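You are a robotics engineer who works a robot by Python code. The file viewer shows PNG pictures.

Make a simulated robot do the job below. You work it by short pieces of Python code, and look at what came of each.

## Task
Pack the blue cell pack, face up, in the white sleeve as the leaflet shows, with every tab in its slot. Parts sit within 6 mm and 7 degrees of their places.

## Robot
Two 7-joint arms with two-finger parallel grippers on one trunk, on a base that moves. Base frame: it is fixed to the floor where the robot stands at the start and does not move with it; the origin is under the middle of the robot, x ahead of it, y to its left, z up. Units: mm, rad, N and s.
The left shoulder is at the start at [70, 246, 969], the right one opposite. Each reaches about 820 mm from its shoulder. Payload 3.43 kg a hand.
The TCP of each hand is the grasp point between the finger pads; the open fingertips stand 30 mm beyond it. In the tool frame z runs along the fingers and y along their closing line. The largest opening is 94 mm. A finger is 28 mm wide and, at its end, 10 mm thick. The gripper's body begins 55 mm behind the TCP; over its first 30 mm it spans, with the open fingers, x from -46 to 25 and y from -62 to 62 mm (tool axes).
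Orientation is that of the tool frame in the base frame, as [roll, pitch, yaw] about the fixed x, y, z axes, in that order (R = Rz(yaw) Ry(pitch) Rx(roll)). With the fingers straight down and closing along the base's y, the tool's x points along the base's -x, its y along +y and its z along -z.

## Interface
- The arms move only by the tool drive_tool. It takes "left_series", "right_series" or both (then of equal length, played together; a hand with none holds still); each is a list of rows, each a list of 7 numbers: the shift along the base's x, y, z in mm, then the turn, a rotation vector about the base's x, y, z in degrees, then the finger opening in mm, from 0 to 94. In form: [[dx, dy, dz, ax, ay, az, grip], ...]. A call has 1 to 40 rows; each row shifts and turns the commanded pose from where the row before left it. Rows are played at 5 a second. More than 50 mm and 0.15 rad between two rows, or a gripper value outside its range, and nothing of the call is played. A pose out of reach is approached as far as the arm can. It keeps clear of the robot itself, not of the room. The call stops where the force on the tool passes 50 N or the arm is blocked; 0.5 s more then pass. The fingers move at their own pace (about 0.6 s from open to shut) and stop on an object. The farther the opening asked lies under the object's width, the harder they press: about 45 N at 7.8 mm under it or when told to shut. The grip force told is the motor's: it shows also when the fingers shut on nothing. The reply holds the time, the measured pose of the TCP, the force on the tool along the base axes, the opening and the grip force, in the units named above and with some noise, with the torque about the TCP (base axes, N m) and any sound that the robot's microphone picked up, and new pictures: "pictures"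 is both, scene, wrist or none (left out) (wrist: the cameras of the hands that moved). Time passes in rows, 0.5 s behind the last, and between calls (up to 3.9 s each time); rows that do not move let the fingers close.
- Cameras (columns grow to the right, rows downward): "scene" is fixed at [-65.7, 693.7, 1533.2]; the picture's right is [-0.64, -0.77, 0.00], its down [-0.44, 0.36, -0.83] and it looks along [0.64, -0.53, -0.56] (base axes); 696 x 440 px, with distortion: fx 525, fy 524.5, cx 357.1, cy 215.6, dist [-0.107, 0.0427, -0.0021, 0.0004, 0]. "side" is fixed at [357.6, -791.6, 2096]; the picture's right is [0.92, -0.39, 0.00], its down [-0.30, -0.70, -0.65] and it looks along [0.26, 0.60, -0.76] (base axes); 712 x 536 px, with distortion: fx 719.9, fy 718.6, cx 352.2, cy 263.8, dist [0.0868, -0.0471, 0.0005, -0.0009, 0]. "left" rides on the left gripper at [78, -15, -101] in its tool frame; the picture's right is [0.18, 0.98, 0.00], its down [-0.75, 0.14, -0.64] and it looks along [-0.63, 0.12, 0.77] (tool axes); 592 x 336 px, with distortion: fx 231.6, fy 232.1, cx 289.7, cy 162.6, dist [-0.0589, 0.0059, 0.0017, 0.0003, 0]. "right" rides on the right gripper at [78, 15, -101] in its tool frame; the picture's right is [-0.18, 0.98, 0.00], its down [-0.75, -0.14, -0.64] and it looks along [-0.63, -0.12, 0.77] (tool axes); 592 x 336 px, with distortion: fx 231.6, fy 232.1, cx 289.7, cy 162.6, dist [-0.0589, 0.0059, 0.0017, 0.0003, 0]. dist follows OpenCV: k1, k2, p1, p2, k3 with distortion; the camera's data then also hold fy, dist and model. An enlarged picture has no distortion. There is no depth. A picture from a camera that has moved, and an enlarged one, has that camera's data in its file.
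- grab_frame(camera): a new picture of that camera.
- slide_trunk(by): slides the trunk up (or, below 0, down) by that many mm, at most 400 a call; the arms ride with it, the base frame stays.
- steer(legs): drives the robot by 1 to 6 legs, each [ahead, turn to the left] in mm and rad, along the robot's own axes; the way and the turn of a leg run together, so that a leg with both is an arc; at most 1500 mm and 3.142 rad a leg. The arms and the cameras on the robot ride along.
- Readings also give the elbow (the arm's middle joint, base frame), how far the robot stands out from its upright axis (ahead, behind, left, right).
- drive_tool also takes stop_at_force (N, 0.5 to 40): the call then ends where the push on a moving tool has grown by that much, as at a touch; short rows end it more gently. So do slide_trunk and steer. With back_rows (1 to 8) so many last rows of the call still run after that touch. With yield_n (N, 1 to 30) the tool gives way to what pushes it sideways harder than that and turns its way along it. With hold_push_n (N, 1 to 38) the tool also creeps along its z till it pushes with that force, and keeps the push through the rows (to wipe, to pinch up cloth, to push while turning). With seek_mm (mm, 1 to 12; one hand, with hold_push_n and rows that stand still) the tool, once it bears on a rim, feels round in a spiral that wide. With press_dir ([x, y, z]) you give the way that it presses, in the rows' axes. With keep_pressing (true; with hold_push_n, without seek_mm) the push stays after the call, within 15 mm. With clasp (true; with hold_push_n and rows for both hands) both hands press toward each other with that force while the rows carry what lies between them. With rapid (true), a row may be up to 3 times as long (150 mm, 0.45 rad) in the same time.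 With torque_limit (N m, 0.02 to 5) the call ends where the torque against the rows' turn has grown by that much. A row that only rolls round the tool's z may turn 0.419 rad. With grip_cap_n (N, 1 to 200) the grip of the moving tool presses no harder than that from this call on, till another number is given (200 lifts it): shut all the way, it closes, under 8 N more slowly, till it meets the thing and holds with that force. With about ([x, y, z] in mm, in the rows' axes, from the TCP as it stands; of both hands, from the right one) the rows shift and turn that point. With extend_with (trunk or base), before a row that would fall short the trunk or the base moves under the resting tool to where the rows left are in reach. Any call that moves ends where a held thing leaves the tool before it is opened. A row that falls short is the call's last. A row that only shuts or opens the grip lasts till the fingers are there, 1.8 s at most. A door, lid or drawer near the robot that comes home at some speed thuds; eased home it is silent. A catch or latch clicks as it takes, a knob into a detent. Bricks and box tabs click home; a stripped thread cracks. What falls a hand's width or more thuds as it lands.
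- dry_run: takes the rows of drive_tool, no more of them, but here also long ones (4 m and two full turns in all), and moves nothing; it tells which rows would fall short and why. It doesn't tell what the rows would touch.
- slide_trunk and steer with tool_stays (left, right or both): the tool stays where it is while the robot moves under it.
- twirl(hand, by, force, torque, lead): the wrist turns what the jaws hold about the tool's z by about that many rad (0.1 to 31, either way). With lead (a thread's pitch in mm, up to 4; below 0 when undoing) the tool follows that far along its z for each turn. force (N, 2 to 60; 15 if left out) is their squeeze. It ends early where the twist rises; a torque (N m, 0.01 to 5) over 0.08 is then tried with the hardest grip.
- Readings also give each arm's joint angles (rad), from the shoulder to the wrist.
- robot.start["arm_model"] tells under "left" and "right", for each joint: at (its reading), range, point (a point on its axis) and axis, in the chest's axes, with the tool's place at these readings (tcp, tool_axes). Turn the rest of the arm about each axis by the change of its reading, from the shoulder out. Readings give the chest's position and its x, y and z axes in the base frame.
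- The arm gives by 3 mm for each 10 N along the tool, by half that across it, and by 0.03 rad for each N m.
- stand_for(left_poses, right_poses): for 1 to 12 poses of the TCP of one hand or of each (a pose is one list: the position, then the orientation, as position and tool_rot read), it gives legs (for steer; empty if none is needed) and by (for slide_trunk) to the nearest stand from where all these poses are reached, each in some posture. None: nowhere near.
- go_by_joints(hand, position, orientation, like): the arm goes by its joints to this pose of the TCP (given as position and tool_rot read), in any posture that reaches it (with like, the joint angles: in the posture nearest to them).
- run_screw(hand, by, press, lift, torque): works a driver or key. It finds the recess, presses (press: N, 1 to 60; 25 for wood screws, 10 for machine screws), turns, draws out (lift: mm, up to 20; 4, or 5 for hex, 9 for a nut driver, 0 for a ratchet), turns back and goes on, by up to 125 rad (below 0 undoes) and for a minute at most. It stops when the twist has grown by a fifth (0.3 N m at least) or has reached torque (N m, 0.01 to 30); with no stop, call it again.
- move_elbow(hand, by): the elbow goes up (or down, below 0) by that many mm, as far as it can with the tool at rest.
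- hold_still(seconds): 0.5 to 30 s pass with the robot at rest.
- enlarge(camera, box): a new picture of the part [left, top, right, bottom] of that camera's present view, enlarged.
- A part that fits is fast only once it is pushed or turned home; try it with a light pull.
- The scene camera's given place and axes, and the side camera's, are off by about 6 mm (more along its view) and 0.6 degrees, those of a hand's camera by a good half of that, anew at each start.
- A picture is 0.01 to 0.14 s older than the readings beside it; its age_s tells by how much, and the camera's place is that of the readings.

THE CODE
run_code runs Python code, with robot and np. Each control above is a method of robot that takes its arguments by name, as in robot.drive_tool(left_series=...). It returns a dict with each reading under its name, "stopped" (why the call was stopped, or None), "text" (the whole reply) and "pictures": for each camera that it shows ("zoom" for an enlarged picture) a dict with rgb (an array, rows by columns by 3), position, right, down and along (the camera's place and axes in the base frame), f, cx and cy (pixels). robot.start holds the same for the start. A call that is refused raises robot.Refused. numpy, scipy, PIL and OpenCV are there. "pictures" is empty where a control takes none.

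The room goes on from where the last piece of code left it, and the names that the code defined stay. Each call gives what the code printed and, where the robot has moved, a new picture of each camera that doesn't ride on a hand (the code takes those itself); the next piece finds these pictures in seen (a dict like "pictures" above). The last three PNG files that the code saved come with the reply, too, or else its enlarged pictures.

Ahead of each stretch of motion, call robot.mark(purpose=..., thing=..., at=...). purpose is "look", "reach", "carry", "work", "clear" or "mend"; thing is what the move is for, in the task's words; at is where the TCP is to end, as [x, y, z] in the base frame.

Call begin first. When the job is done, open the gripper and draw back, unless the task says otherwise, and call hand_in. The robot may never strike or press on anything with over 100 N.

Request:
begin()

```text
The code runs in /workdir/runs/start0.
time_s: 0.0
left_position: [463.7, 293.1, 1109.7]
left_tool_rot: [3.141, -0.001, -3.142]
left_ft_force: [0.0, 0.2, -0.4]
left_moment: [-0.01, 0.01, -0.05]
left_gripper_width: 94.0
left_grasp_force: 0.1
left_joint angles: [2.96, -0.222, -0.384, 1.396, 0.949, -2.03, 0.347]
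left_elbow: [148.8, 195.7, 1245.2]
right_position: [467.7, -501.5, 1111.6]
right_tool_rot: [3.141, 0.0, -3.141]
right_ft_force: [1.0, -0.4, -0.2]
right_moment: [0.0, 0.01, -0.02]
right_gripper_width: 94.0
right_grasp_force: 0.1
right_joint angles: [2.693, 0.115, -0.747, 0.986, 0.979, -2.164, 0.066]
right_elbow: [212.6, -298.7, 1216.1]
trunk travel left (down, up): [-549.0, 291.0]
robot x, y, heading: [3.3, -0.2, 0.0]
stands out: [520.0, 272.0, 355.0, 563.0]
chest position: [-0.0, -0.6, 968.7]
chest axes: [[1.0, 0.0, -0.0001], [0.0, 1.0, 0.0001], [0.0001, -0.0001, 1.0]]
at 0 s; pictures: scene, side
```

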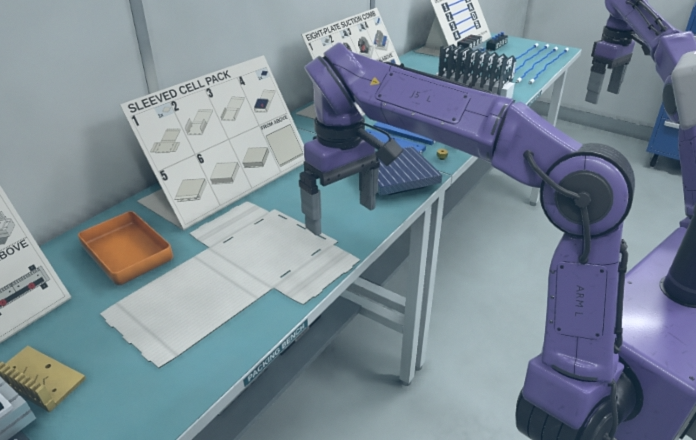

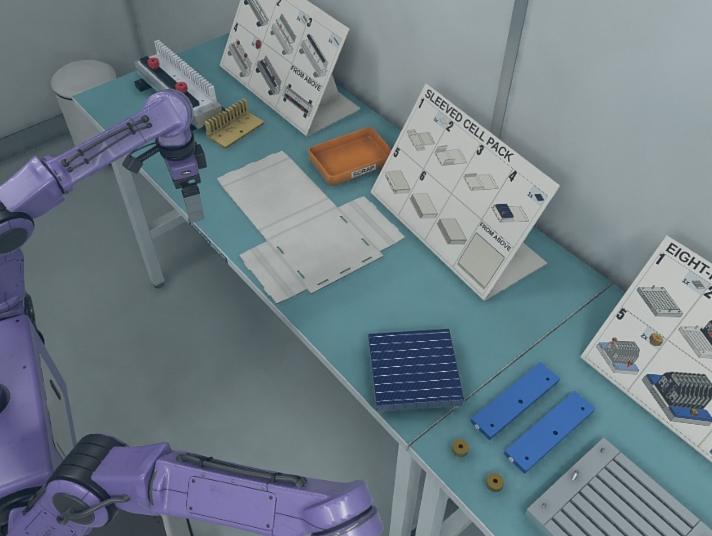

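```python
print(robot.start.keys())
print(robot.start["arm_model"])
r1=robot.enlarge(camera="scene", box=[110,50,310,235])
r2=robot.enlarge(camera="side", box=[365,75,565,305])
r3=robot.enlarge(camera="side", box=[205,140,415,310])
for r in (r1,r2,r3):
    z=r["pictures"]["zoom"]; print({k:(v if k!='rgb' else v.shape) for k,v in z.items()})
```

```text
dict_keys(['stopped', 'text', 'time_s', 'left_position', 'left_tool_rot', 'left_ft_force', 'left_moment', 'left_gripper_width', 'left_grasp_force', 'left_joint angles', 'left_elbow', 'right_position', 'right_tool_rot', 'right_ft_force', 'right_moment', 'right_gripper_width', 'right_grasp_force', 'right_joint angles', 'right_elbow', 'trunk travel left (down, up)', 'robot x, y, heading', 'stands out', 'chest position', 'chest axes', 'pictures', 'arm_model'])
{'left': {'at': [2.96008, -0.22148, -0.38467, 1.39574, 0.94998, -2.02912, 0.34802], 'range': [[-1.15192, 2.96706], [-0.40143, 2.56563], [-2.56563, 2.56563], [0.03491, 2.51327], [-2.86234, 2.86234], [-2.86234, 2.86234], [-3.00197, 3.00197]], 'point': [[69.9, 177.2, 0.1], [69.9, 246.4, 0.1], [85.2, 227.3, 83.4], [148.3, 193.7, 275.3], [249.6, 219.9, 312.6], [464.1, 293.2, 331.3], [464.1, 293.2, 276.3]], 'axis': [[0.0, -1.0, 0.0001], [-0.9836, 0.0, 0.1804], [-0.176, 0.2195, -0.9596], [-0.3325, 0.9043, 0.2678], [-0.943, -0.3223, -0.0822], [-0.2958, -0.8139, 0.5001], [-0.0008, 0.0002, 1.0]], 'slides': [False, False, False, False, False, False, False], 'tcp': [464.2, 293.1, 141.3], 'tool_axes': [[-1.0, 0.0002, -0.0008], [0.0002, 1.0, -0.0002], [0.0008, -0.0002, -1.0]]}, 'right': {'at': [2.69322, 0.11537, -0.74683, 0.98646, 0.97843, -2.16473, 0.06632], 'range': [[-1.15192, 2.96706], [-0.40143, 2.56563], [-2.56563, 2.56563], [0.03491, 2.51327], [-2.86234, 2.86234], [-2.86234, 2.86234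], [-3.00197, 3.00197]], 'point': [[69.9, -177.0, 0.1], [69.9, -246.2, 0.1], [107.3, -256.2, 77.9], [213.2, -299.5, 247.8], [295.0, -358.4, 294.4], [468.0, -500.8, 333.1], [468.0, -500.8, 278.1]], 'axis': [[0.0, -1.0, 0.0001], [0.9012, 0.0, -0.4335], [0.4306, -0.1151, 0.8952], [0.6488, 0.729, -0.2183], [0.7609, -0.6263, 0.1698], [0.0576, -0.8642, -0.4999], [0.0002, -0.0003, -1.0]], 'slides': [False, False, False, False, False, False, False], 'tcp': [468.1, -500.9, 143.1], 'tool_axes': [[-1.0, 0.0, -0.0002], [0.0, 1.0, -0.0003], [0.0002, -0.0003, -1.0]]}}
{'position': array([ -65.7,  693.7, 1533.2]), 'right': array([-0.6365, -0.7713,  0.    ]), 'down': array([-0.4358,  0.3596, -0.8251]), 'along': array([ 0.6364, -0.5251, -0.565 ]), 'f': 1213.1, 'cx': 696.9, 'cy': 394.0, 'age_s': 0.023, 'rgb': (441, 696, 3)}
{'position': array([ 357.6, -791.6, 2096. ]), 'right': array([ 0.9188, -0.3948,  0.    ]), 'down': array([-0.2992, -0.6962, -0.6525]), 'along': array([ 0.2576,  0.5995, -0.7578]), 'f': 1690.6, 'cx': 92.7, 'cy': 441.8, 'age_s': 0.044, 'rgb': (539, 712, 3)}
{'position': array([ 357.6, -791.6, 2096. ]), 'right': array([ 0.9188, -0.3948,  0.    ]), 'down': array([-0.2992, -0.6962, -0.6525]), 'along': array([ 0.2576,  0.5995, -0.7578]), 'f': 2282.9, 'cx': 488.8, 'cy': 392.1, 'age_s': 0.044, 'rgb': (539, 712, 3)}
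at 0 s; pictures: 002_zoom.png, 003_zoom.png, 004_zoom.png
```

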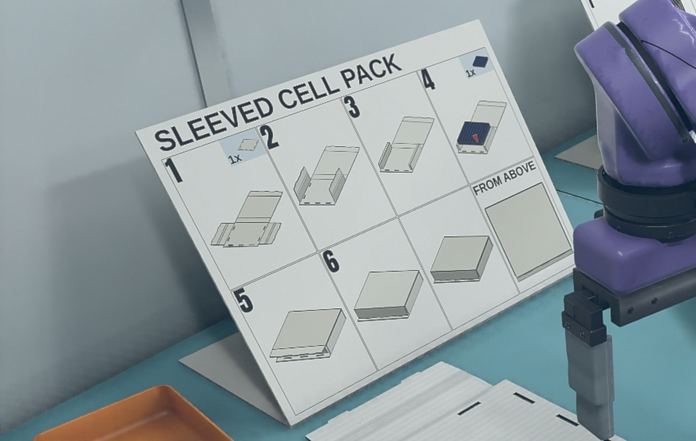

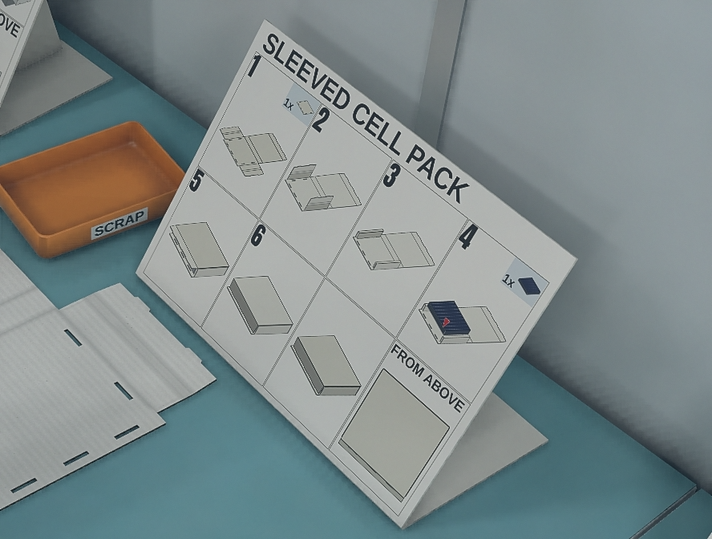

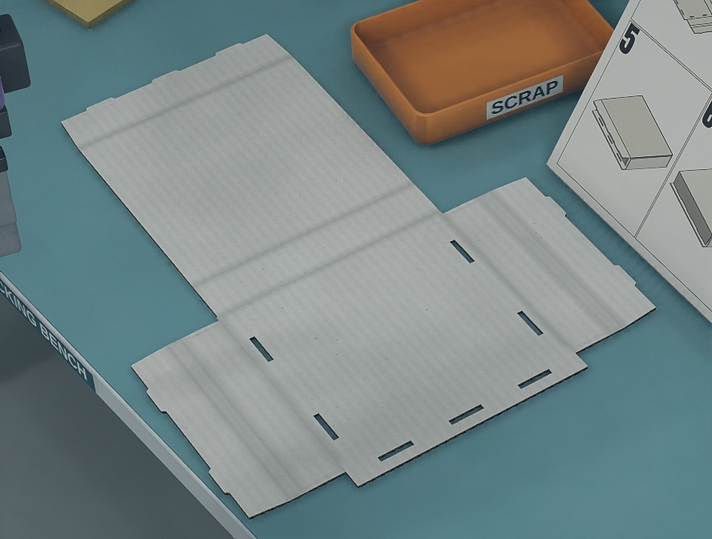

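```python
from PIL import Image
import cv2
def zoom(cam, box):
    return robot.enlarge(camera=cam, box=box)["pictures"]["zoom"]
a=zoom("scene",[140,105,220,165])
b=zoom("scene",[205,70,285,130])
c=zoom("scene",[165,145,275,210])
```

```text
at 0 s; pictures: 005_zoom.png, 006_zoom.png, 007_zoom.png
```

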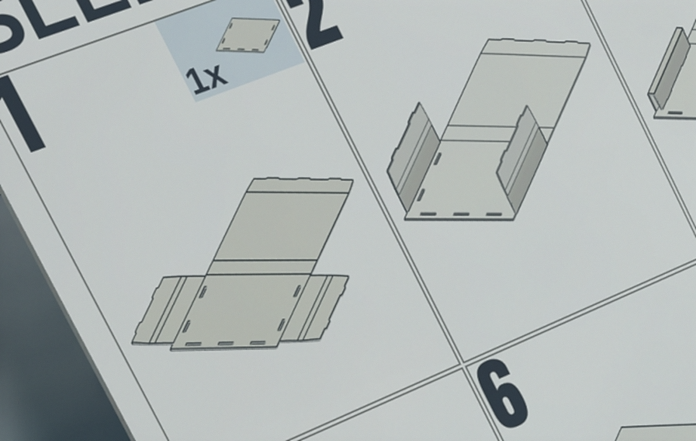

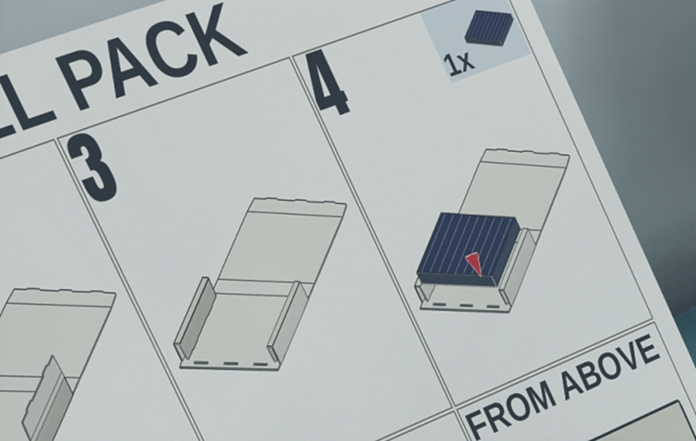

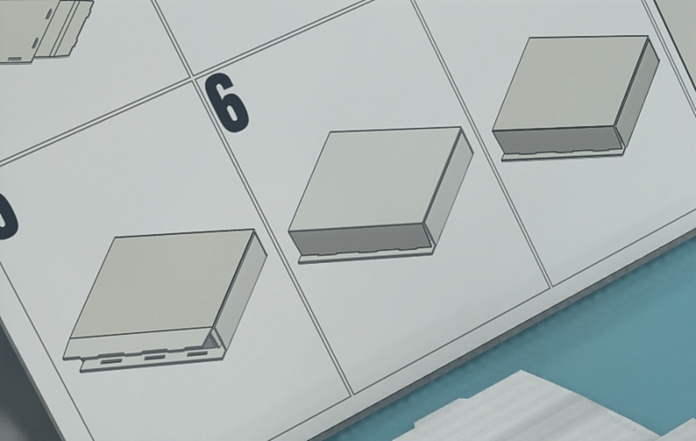

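```python
a=zoom("side",[485,195,535,232])
b=zoom("side",[458,165,503,199])
c=zoom("side",[355,315,480,420])
```

```text
at 0 s; pictures: 008_zoom.png, 009_zoom.png, 010_zoom.png
```

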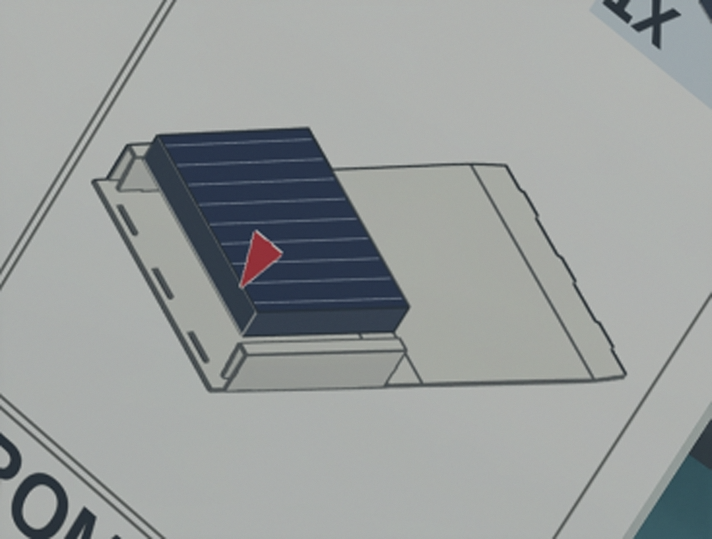

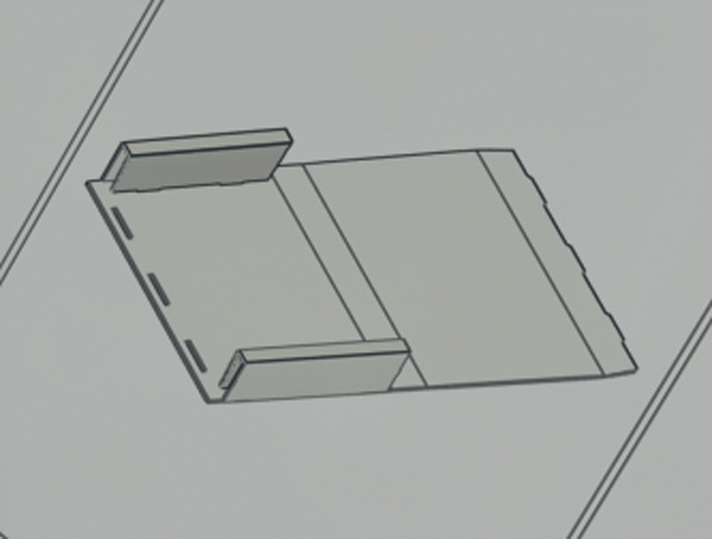

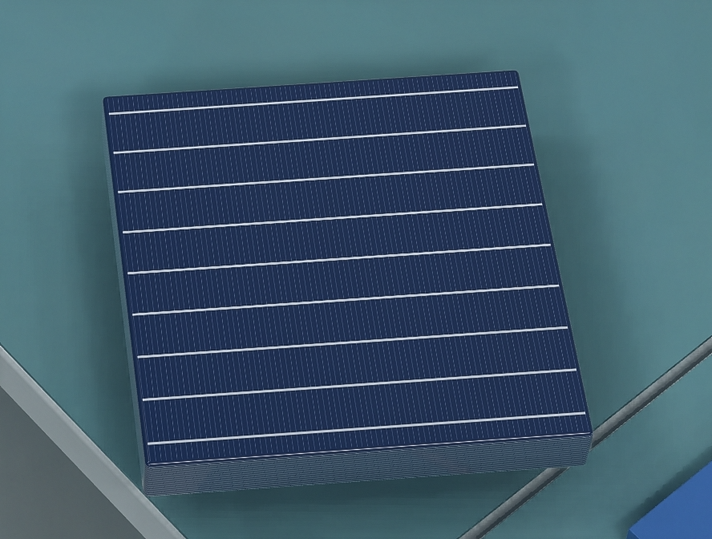

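```python
sA=zoom("scene",[90,190,370,375])
sB=zoom("scene",[180,190,370,310])
sC=zoom("scene",[360,135,460,205])
```

```text
at 0 s; pictures: 011_zoom.png, 012_zoom.png, 013_zoom.png
```

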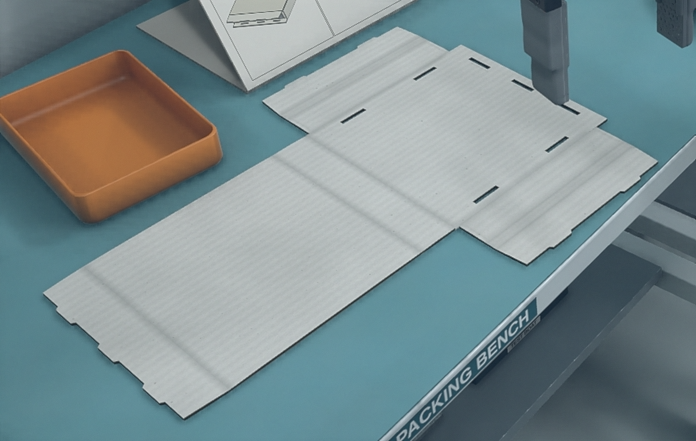

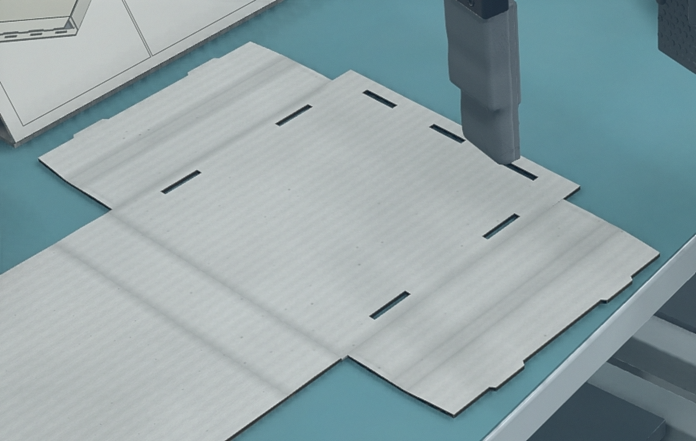

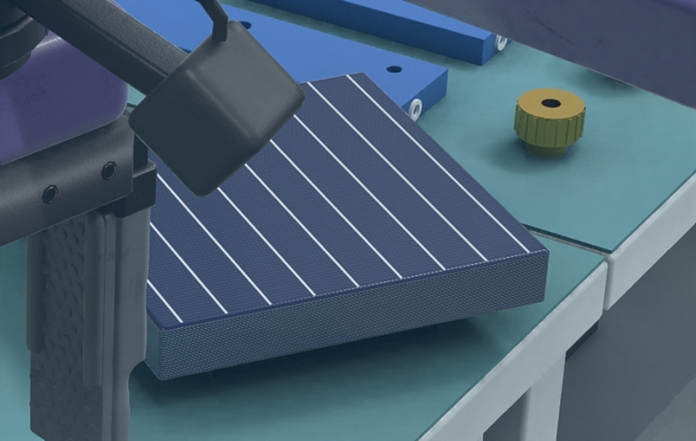

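```python
def ray(p,u,v):
    d=p['along']+p['right']*(u-p['cx'])/p['f']+p['down']*(v-p['cy'])/p['f']
    return np.array(p['position'],float), d/np.linalg.norm(d)
def tri(*obs):
    A=np.zeros((3,3));b=np.zeros(3)
    rs=[ray(*o) for o in obs]
    for o,d in rs:
        M=np.eye(3)-np.outer(d,d);A+=M;b+=M@o
    X=np.linalg.solve(A,b)
    return X,[round(float(np.linalg.norm(np.cross(X-o,d))),1) for o,d in rs]
def onz(p,u,v,z):
    o,d=ray(p,u,v); return o+d*(z-o[2])/d[2]
np.set_printoptions(precision=1,suppress=True,linewidth=160)
dS=r3["pictures"]["zoom"]; dP=c
pairs={'lid far tip':((43,293),(268,34)),'lid near tip':((184,417),(62,123)),
'far flap back':((263,101),(526,177)),'far flap front':((398,27),(656,308)),
'near flap back':((527,263),(132,366)),'near flap front':((657,161),(249,516)),
'base far back':((308,133),(444,213)),'base near back':((458,227),(218,320)),
'base far front':((462,45),(587,367)),'base near front':((607,119),(358,486))}
for k,(p,q) in pairs.items(): print(k,tri((sA,*p),(dS,*q)))
print('pack', tri((sC,161,330),(dP,104,97)), tri((sC,549,251),(dP,146,465)), tri((sC,362,72),(dP,592,432)), tri((sC,545,301),(dP,144,496)))
L=robot.grab_frame(camera="left")["pictures"]["left"]; R=robot.grab_frame(camera="right")["pictures"]["right"]
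print({k:(v if k!='rgb' else v.shape) for k,v in L.items()})
Image.fromarray(L['rgb']).resize((1184,672),Image.LANCZOS).save('L.png');Image.fromarray(R['rgb']).resize((1184,672),Image.LANCZOS).save('R.png')
z=zoom("scene",[380,170,450,210]);Image.fromarray(z['rgb']).save('z.png')
```

```text
lid far tip (array([767.4, 631.6, 844.5]), [2.4, 2.4])
lid near tip (array([577.9, 593.1, 845.4]), [2.6, 2.6])
far flap back (array([895.2, 388. , 846.1]), [2.6, 2.6])
far flap front (array([927.6, 221.8, 846.2]), [2.3, 2.3])
near flap back (array([550.2, 319.3, 847.3]), [3.3, 3.3])
near flap front (array([582.7, 155.3, 847.8]), [3.2, 3.2])
base far back (array([821.1, 377.2, 845.8]), [2.1, 2.1])
base near back (array([623.1, 338.8, 846.3]), [2.9, 2.9])
base far front (array([855.3, 188.5, 846.6]), [2.5, 2.5])
base near front (array([661.5, 150.9, 846.8]), [3.1, 3.1])
pack (array([721.5, -24.3, 887.7]), [3.0, 3.0]) (array([ 668.3, -180.8,  888.2]), [2.9, 2.9]) (array([ 825.9, -233.4,  887.9]), [2.8, 2.8]) (array([ 667.9, -181. ,  865.5]), [3.1, 3.1])
{'position': array([ 385.5,  278.5, 1212.5]), 'right': array([-0.2,  1. ,  0. ]), 'down': array([0.8, 0.1, 0.6]), 'along': array([ 0.6,  0.1, -0.8]), 'f': 231.6, 'cx': 289.7, 'cy': 162.6, 'fy': 232.1, 'dist': array([-0.1,  0. ,  0. ,  0. ,  0. ]), 'model': 'radial', 'age_s': 0.02, 'rgb': (336, 592, 3)}
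at 0 s; pictures: L.png, R.png, z.png
```

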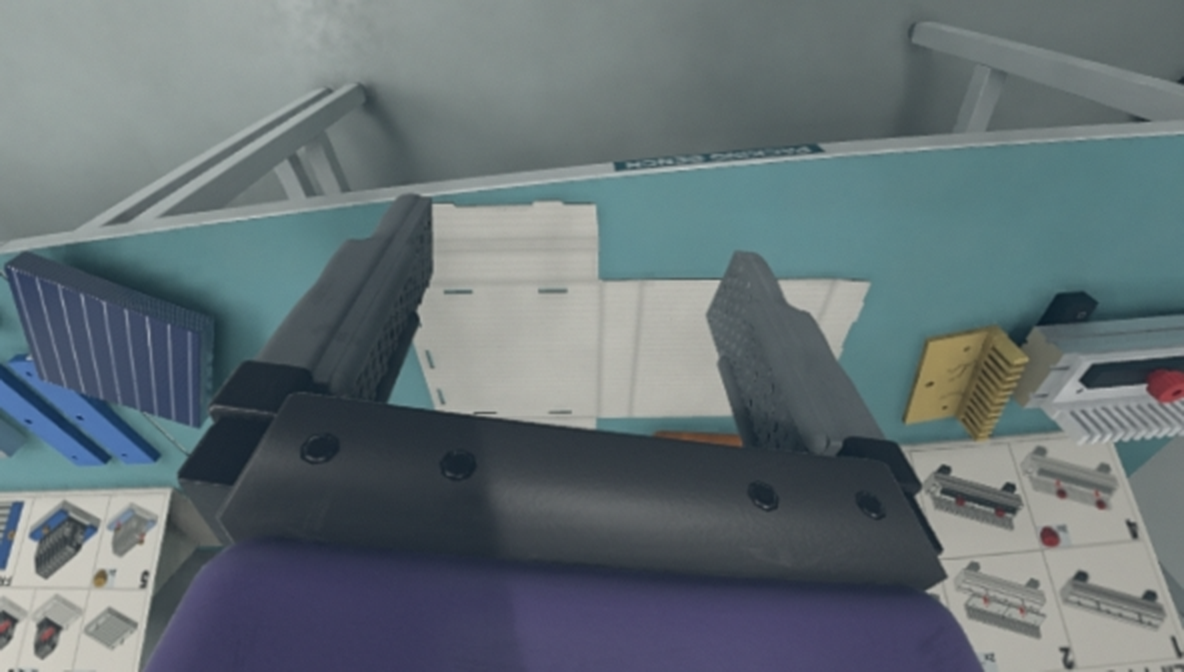

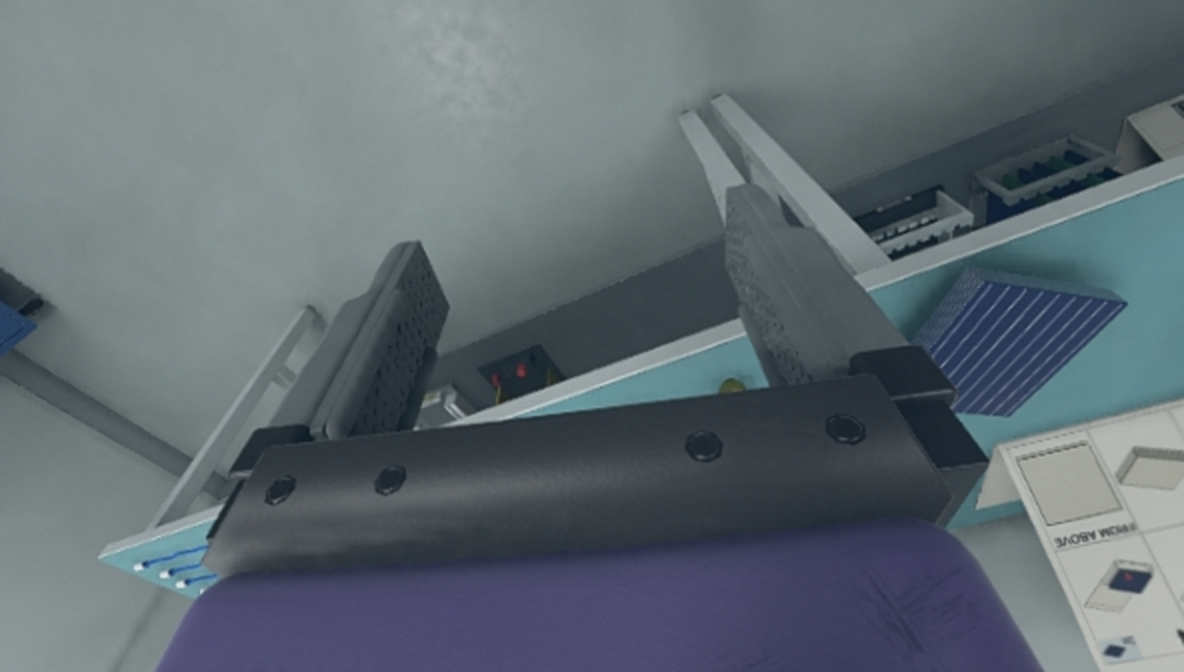

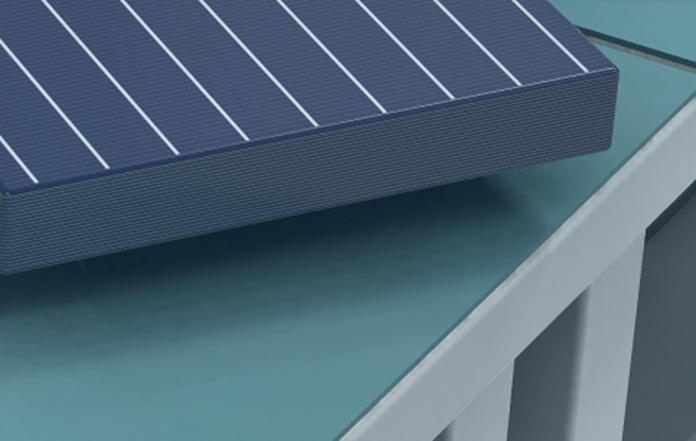

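```python
n1=zoom("scene",[265,240,365,308])
n2=zoom("side",[232,235,322,308])
n3=zoom("side",[330,190,412,262])
```

```text
at 0 s; pictures: 017_zoom.png, 018_zoom.png, 019_zoom.png
```

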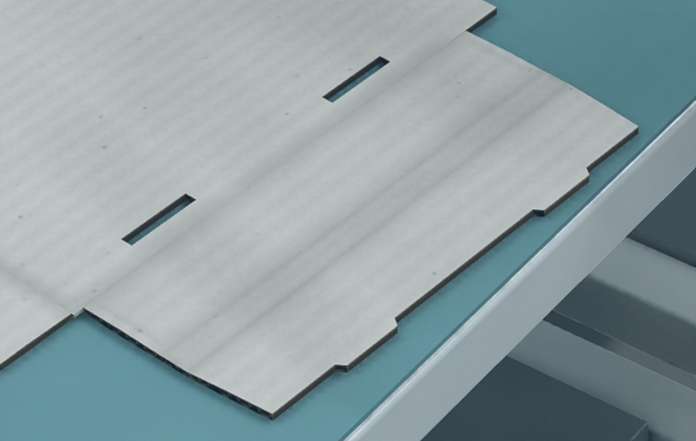

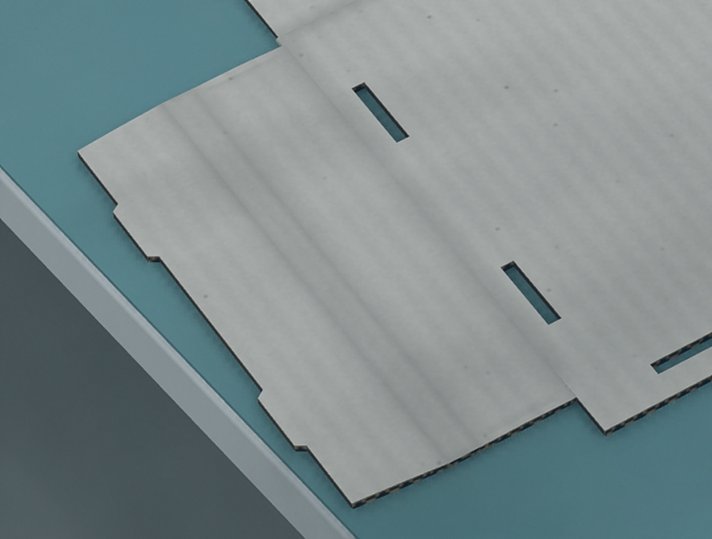

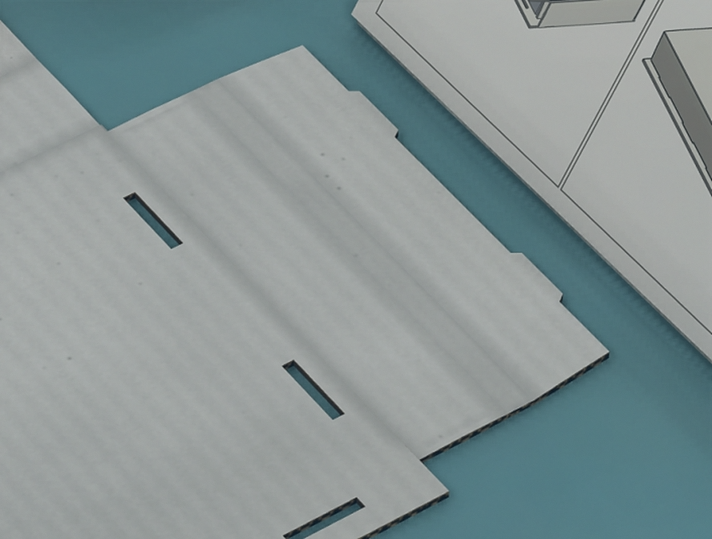

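```python
n4=zoom("scene",[185,195,285,260])
n5=zoom("scene",[95,295,195,372])
n6=zoom("side",[212,143,302,205])
```

```text
at 0 s; pictures: 020_zoom.png, 021_zoom.png, 022_zoom.png
```

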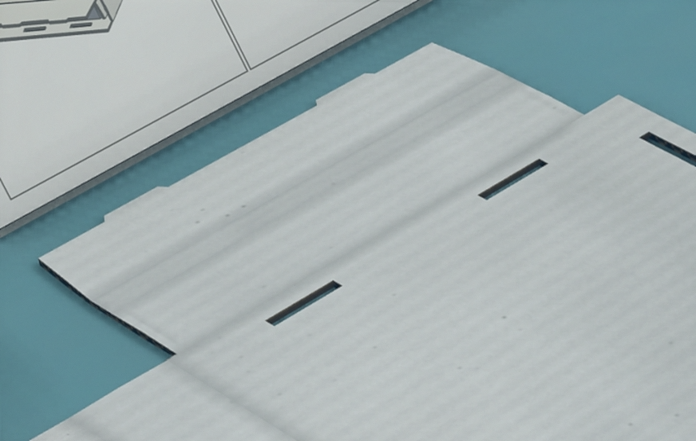

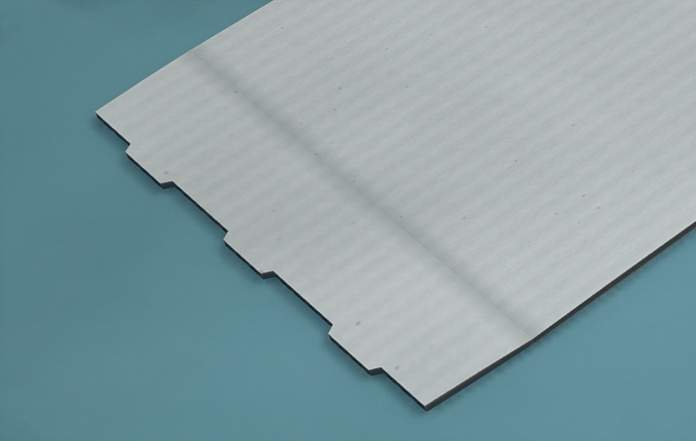

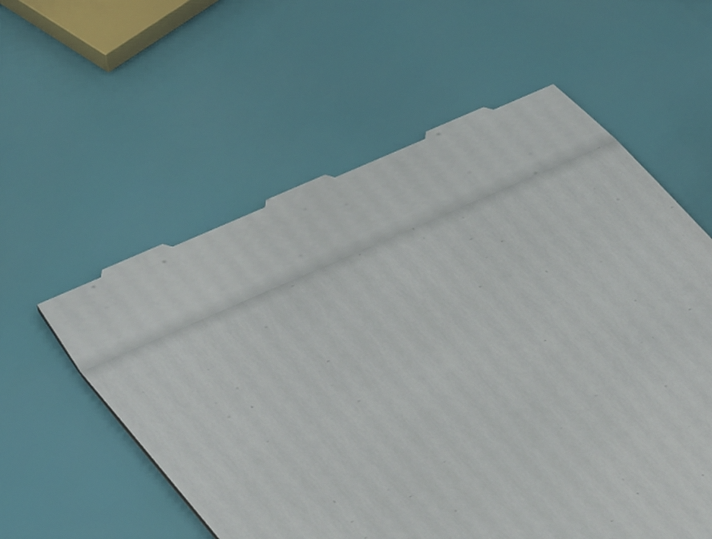

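```python
h1=zoom("left",[200,90,320,160])
h2=zoom("left",[200,150,320,220])
h3=zoom("left",[335,115,455,185])
```

```text
at 0 s; pictures: 023_zoom.png, 024_zoom.png, 025_zoom.png
```

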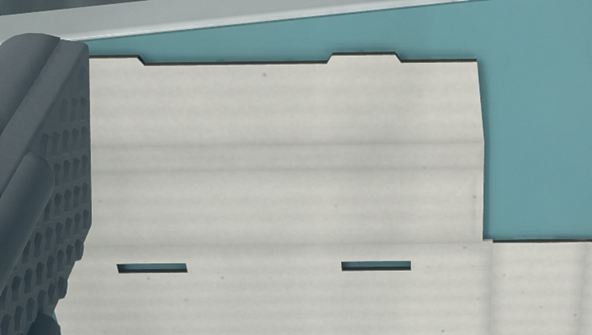

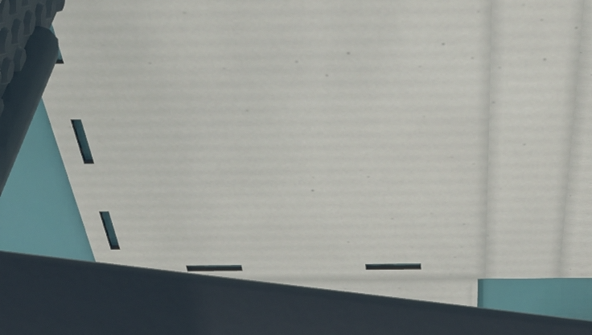

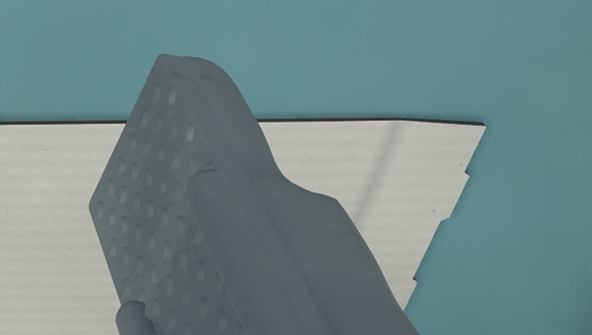

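```python
h4=zoom("left",[0,115,140,220])
h5=zoom("right",[445,120,580,215])
g1=zoom("scene",[270,110,430,240])
```

```text
at 0 s; pictures: 026_zoom.png, 027_zoom.png, 028_zoom.png
```

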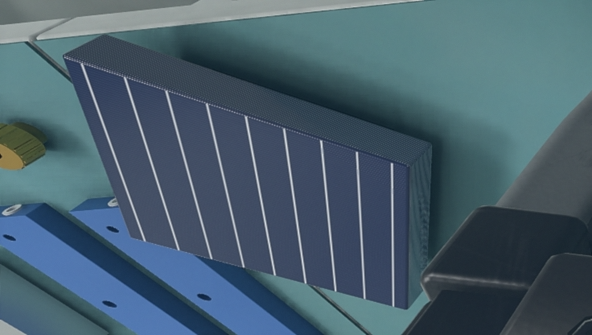

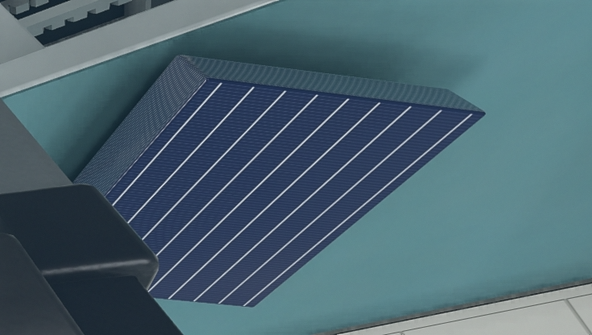

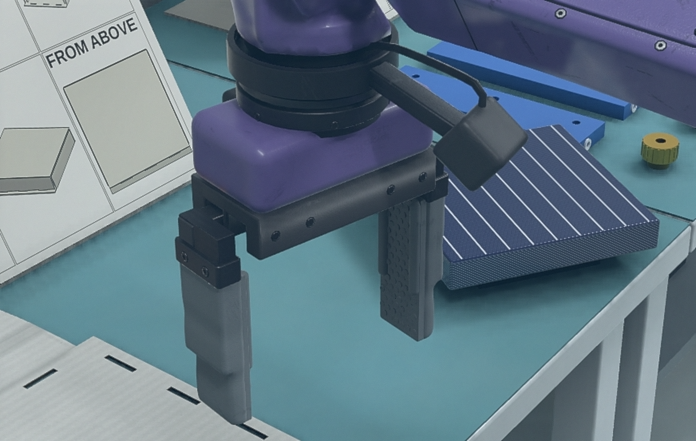

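```python
g2=zoom("side",[125,135,235,230])
g3=zoom("scene",[570,40,650,110])
g4=zoom("scene",[290,165,390,240])
```

```text
at 0 s; pictures: 029_zoom.png, 030_zoom.png, 031_zoom.png
```

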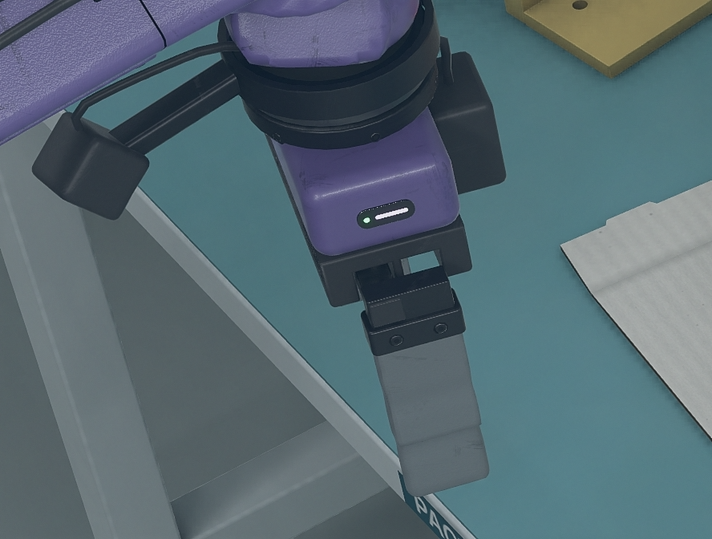

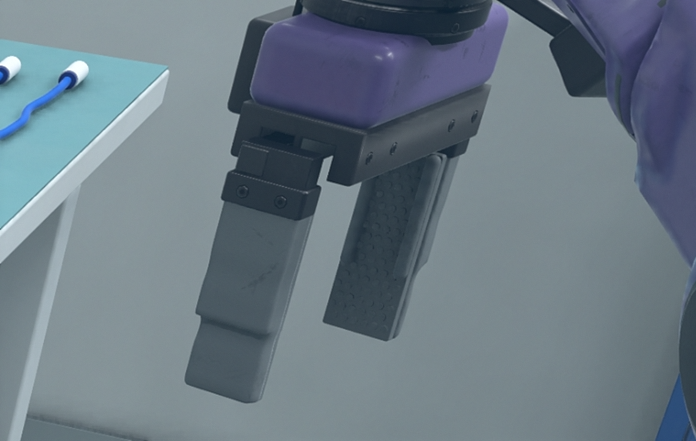

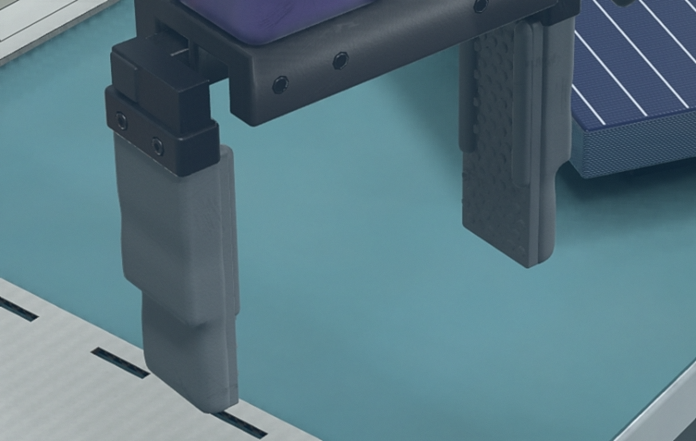

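```python
g5=zoom("left",[150,80,430,235])
g6=zoom("right",[150,80,430,235])
g7=zoom("side",[0,170,440,536])
```

```text
at 0 s; pictures: 032_zoom.png, 033_zoom.png, 034_zoom.png
```

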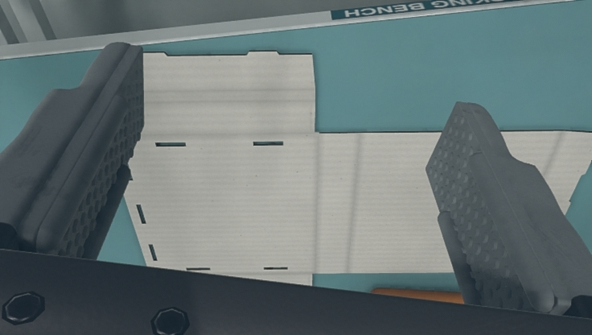

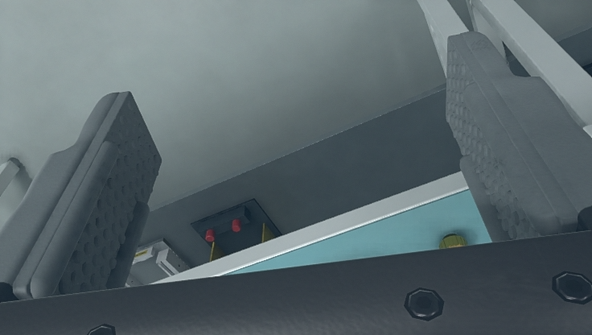

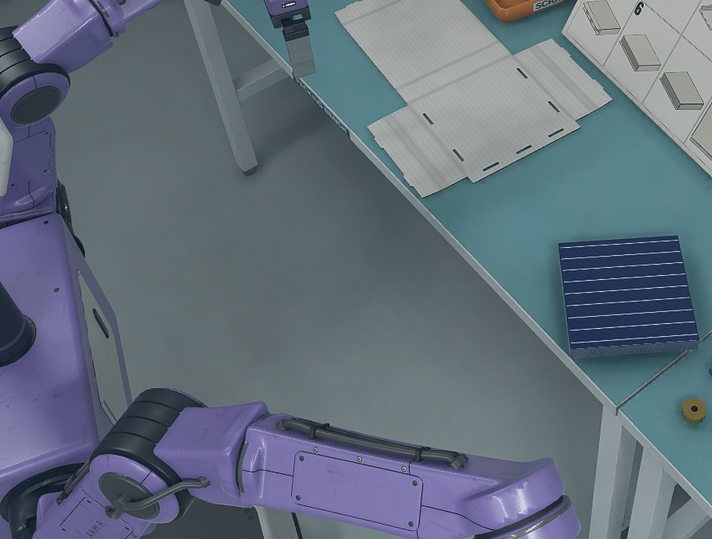

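```python
from scipy.spatial.transform import Rotation as Rot
from scipy.optimize import least_squares
S0=robot.start
def toolT(r,h): return np.array(r[h+'_position'],float), Rot.from_euler('xyz',r[h+'_tool_rot']).as_matrix()
def camR(p):
    M=np.stack([p['right'],p['down'],p['along']],1); U,_,Vt=np.linalg.svd(M); return U@Vt
for p in (sA,sB,sC,n1,n4,n5,g1,g3,g4): p['cam']='scene'
for p in (dS,dP,n2,n3,n6,g2,g7): p['cam']='side'
for p in (h1,h2,h3,h4,g5): p['cam']='left'
for p in (h5,g6): p['cam']='right'
CAL={c:np.zeros(6) for c in ('scene','side','left','right')}
def campose(p,cal=None):
    c=(cal or CAL)[p['cam']]; Rc=camR(p)
    return np.array(p['position'])+Rc@c[:3], Rc@Rot.from_rotvec(c[3:]).as_matrix()
def proj(p,X,cal=None):
    o,Rc=campose(p,cal); q=(np.asarray(X,float)-o)@Rc
    return np.stack([p['cx']+p['f']*q[...,0]/q[...,2],p['cy']+p['f']*q[...,1]/q[...,2]],-1)
def ray(p,u,v):
    o,Rc=campose(p); d=Rc@np.array([(u-p['cx'])/p['f'],(v-p['cy'])/p['f'],1]); return o,d/np.linalg.norm(d)
def zoom(cam,box):
    p=robot.enlarge(camera=cam,box=[int(b) for b in box])["pictures"]["zoom"]; p['cam']=cam; return p
OBS={
'NFB':[(n1,272,413),(n2,78,151),(h1,477,62)],'NFF':[(n1,638,128),(n2,353,503)],
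'bBNF':[(n1,496,8),(n2,606,431)],'bNJ':[(n1,467,31),(n2,577,398)],
'bS1ib':[(n1,121,239),(n2,364,83),(h1,411,270)],'bS1ob':[(n1,132,245),(n2,352,88),(h1,411,261)],'bS1of':[(n1,196,200),(n2,397,142),(h1,341,262)],'bS1if':[(n1,186,194),(n2,409,136),(h1,342,271)],
'bS2ib':[(n1,322,97),(n2,513,262),(h1,188,272)],'bS2ob':[(n1,332,102),(n2,501,267),(h1,186,263)],'bS2of':[(n1,390,62),(n2,549,324),(h1,117,264)],'bS2if':[(n1,380,57),(n2,561,318),(h1,119,273)],
'bS3ob':[(n4,265,320),(n3,135,193),(h2,421,269)],'bS3ib':[(n4,274,325),(n3,124,198),(h2,421,264)],'bS3if':[(n4,342,286),(n3,171,249),(h2,365,264)],'bS3of':[(n4,333,281),(n3,183,243),(h2,366,269)],
'bS4ob':[(n4,478,194),(n3,294,360),(h2,242,270)],'bS4ib':[(n4,487,199),(n3,282,366),(h2,241,265)],'bS4if':[(n4,548,163),(n3,333,419),(h2,186,266)],'bS4of':[(n4,539,159),(n3,345,413),(h2,188,271)],
'FFB':[(n4,39,259),(n3,303,46)],'FFF':[(n4,433,43),(n3,609,352)],'bBFF':[(n4,618,95),(n3,449,492)],
'LF':[(n5,96,111),(n6,553,85)],'LN':[(n5,426,405),(n6,38,305),(h3,485,126)],
'NT1':[(n1,347,367),(n2,113,212),(h1,395,55)],'NT2':[(n1,397,326),(n2,149,257),(h1,334,55)],
'P1':[(sC,161,330),(dP,104,97),(h4,409,166)],'P2':[(sC,549,251),(dP,146,465),(h4,63,56),(h5,208,77)],'P3':[(sC,362,72),(dP,592,432),(h4,132,238),(h5,486,113)],'P4':[(dP,518,70),(h4,408,310),(h5,252,307)],
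'Q2':[(sC,545,301),(dP,144,496),(h4,105,34),(h5,178,55)],'Q1':[(sC,161,380),(h4,432,144)]}
pl,Rl=toolT(S0,'left');pr,Rr=toolT(S0,'right')
FT=[(g4,528,268,'left',1,-1),(g4,463,225,'left',-1,-1),(g3,390,341,'right',1,-1),(g3,324,322,'right',-1,-1),
(g5,457,102,'left',1,1),(g5,426,169,'left',-1,1),(g5,143,46,'left',1,-1),(g5,144,127,'left',-1,-1),
(g6,131,92,'right',1,-1),(g6,162,159,'right',-1,-1),(g6,448,37,'right',1,1),(g6,446,117,'right',-1,1)]
names=list(OBS); cams=list(CAL)
X0=np.array([tri(*OBS[k])[0] for k in names])
def unpack(x): return {c:x[6*i:6*i+6]*[1,1,1,1e-3,1e-3,1e-3] for i,c in enumerate(cams)}, x[24:28], x[28:].reshape(-1,3)
def res(x):
    cal,e,X=unpack(x); r=[]
    for c in cams:
        s=(4,4,8,.007,.007,.007) if c in('scene','side') else (2.5,2.5,3,.005,.005,.005)
        r+=list(cal[c]/s)
    for k,P in zip(names,X):
        for p,u,v in OBS[k]: r+=list((proj(p,P,cal)-[u,v])/(2.0 if k[0] in 'PQ' else 0.8))
        if k[0]=='b': r.append((P[2]-e[0])/0.1)
        if k[0]=='P': r.append((P[2]-e[1])/0.2)
    for p,u,v,h,sx,sy in FT:
        o,Rt=(pl,Rl) if h=='left' else (pr,Rr)
        r+=list((proj(p,o+Rt@[sx*e[2],sy*47,e[3]],cal)-[u,v])/2.0)
    r+=[(e[2]-13)/1.5,(e[3]-30)/0.7]
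    return np.array(r)
sol=least_squares(res,np.r_[np.zeros(24),846,888,13,30,X0.ravel()])
cal,e,X=unpack(sol.x); CAL.update(cal); PT=dict(zip(names,X))
print(sol.cost,len(sol.fun),e); print({c:CAL[c]*[1,1,1,1e3,1e3,1e3] for c in cams})
uh=(PT['bBFF']-PT['bBNF'])+(PT['bS3ob']-PT['bS1ob'])+(PT['bS4of']-PT['bS2of']); uh[2]=0; uh/=np.linalg.norm(uh); vh=np.cross([0,0,1],uh)
O=np.mean([PT[k] for k in names if k.startswith('bS')],0); print('O',O,np.degrees(np.arctan2(uh[1],uh[0])))
RS=np.stack([uh,vh,[0,0,1]],1)
for k in names: print(k,PT[k],(PT[k]-O)@RS)
```

```text
16619.3907838154 261 [871.  915.8  13.4  29.6]
{'scene': array([-20.4,  -4.9,  37.6,   0.4,  22.2, -10.4]), 'side': array([-17.4,  10.1, 100.3,  11.8, -11. ,   0.1]), 'left': array([ 0.7, -0.3,  1. , 20.3, -3.2, -1.7]), 'right': array([-1.3,  9.8,  1.1, 70.4, -5.7, 72.7])}
O [708.7 272.5 871. ] 11.416178100980677
NFB [534.2 318.8 870.2] [-161.9   79.9   -0.8]
NFF [565.  162.5 871.1] [-162.6  -79.4    0. ]
bBNF [638.1 158.9 871.1] [-91.7 -97.4   0. ]
bNJ [634.8 173.2 871. ] [-92.1 -82.7   0. ]
bS1ib [619.6 311.2 870.9] [-79.7  55.5  -0.1]
bS1ob [615.6 310.4 871. ] [-83.8  55.6  -0. ]
bS1of [620.7 284.7 871. ] [-83.9  29.4  -0. ]
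bS1if [624.7 285.6 871. ] [-79.8  29.4  -0. ]
bS2ib [636.  227.9 871. ] [-80.1 -29.3   0. ]
bS2ob [632.1 227.2 871.1] [-84.1 -29.3   0. ]
bS2of [637.2 201.6 871.1] [-84.2 -55.4   0.1]
bS2if [641.1 202.4 871.1] [-80.2 -55.4   0. ]
bS3ob [780.4 343.3 871. ] [84.3 55.1 -0.1]
bS3ib [776.6 342.5 871. ] [80.3 55.1 -0. ]
bS3if [781.3 316.9 871. ] [79.9 29.2 -0. ]
bS3of [785.4 317.8 871. ] [84.1 29.2 -0.1]
bS4ob [796.8 260.3 871. ] [ 83.9 -29.4   0. ]
bS4ib [792.7 259.5 871.1] [ 79.7 -29.4   0. ]
bS4if [797.9 234.1 871.1] [ 79.8 -55.3   0.1]
bS4of [801.9 235.1 871. ] [ 83.9 -55.2   0. ]
FFB [852.3 382.1 870.3] [162.4  79.   -0.7]
FFF [882.3 226.5 871.4] [161.  -79.5   0.4]
bBFF [817.  195.2 871.1] [ 90.8 -97.2   0. ]
LF [731.9 609.4 870.8] [ 89.4 325.6  -0.3]
LN [558.3 575.7 870.3] [-87.5 326.9  -0.7]
NT1 [536.6 291.9 870. ] [-164.9   53.1   -1. ]
NT2 [540.7 271.6 870. ] [-164.9   32.3   -1. ]
P1 [691.6  -4.8 915.4] [ -71.7 -268.5   44.4]
P2 [ 653.8 -167.   914. ] [-140.8 -419.9   43. ]
P3 [ 758.2 -157.4  919.2] [ -36.6 -431.2   48.2]
P4 [846.6 -73.7 914.7] [  66.6 -366.6   43.6]
Q2 [ 653.9 -165.9  882.3] [-140.5 -418.9   11.3]
Q1 [688.9  -2.4 893.5] [ -73.8 -265.5   22.5]
at 0 s; pictures: none, as the robot has not moved
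```

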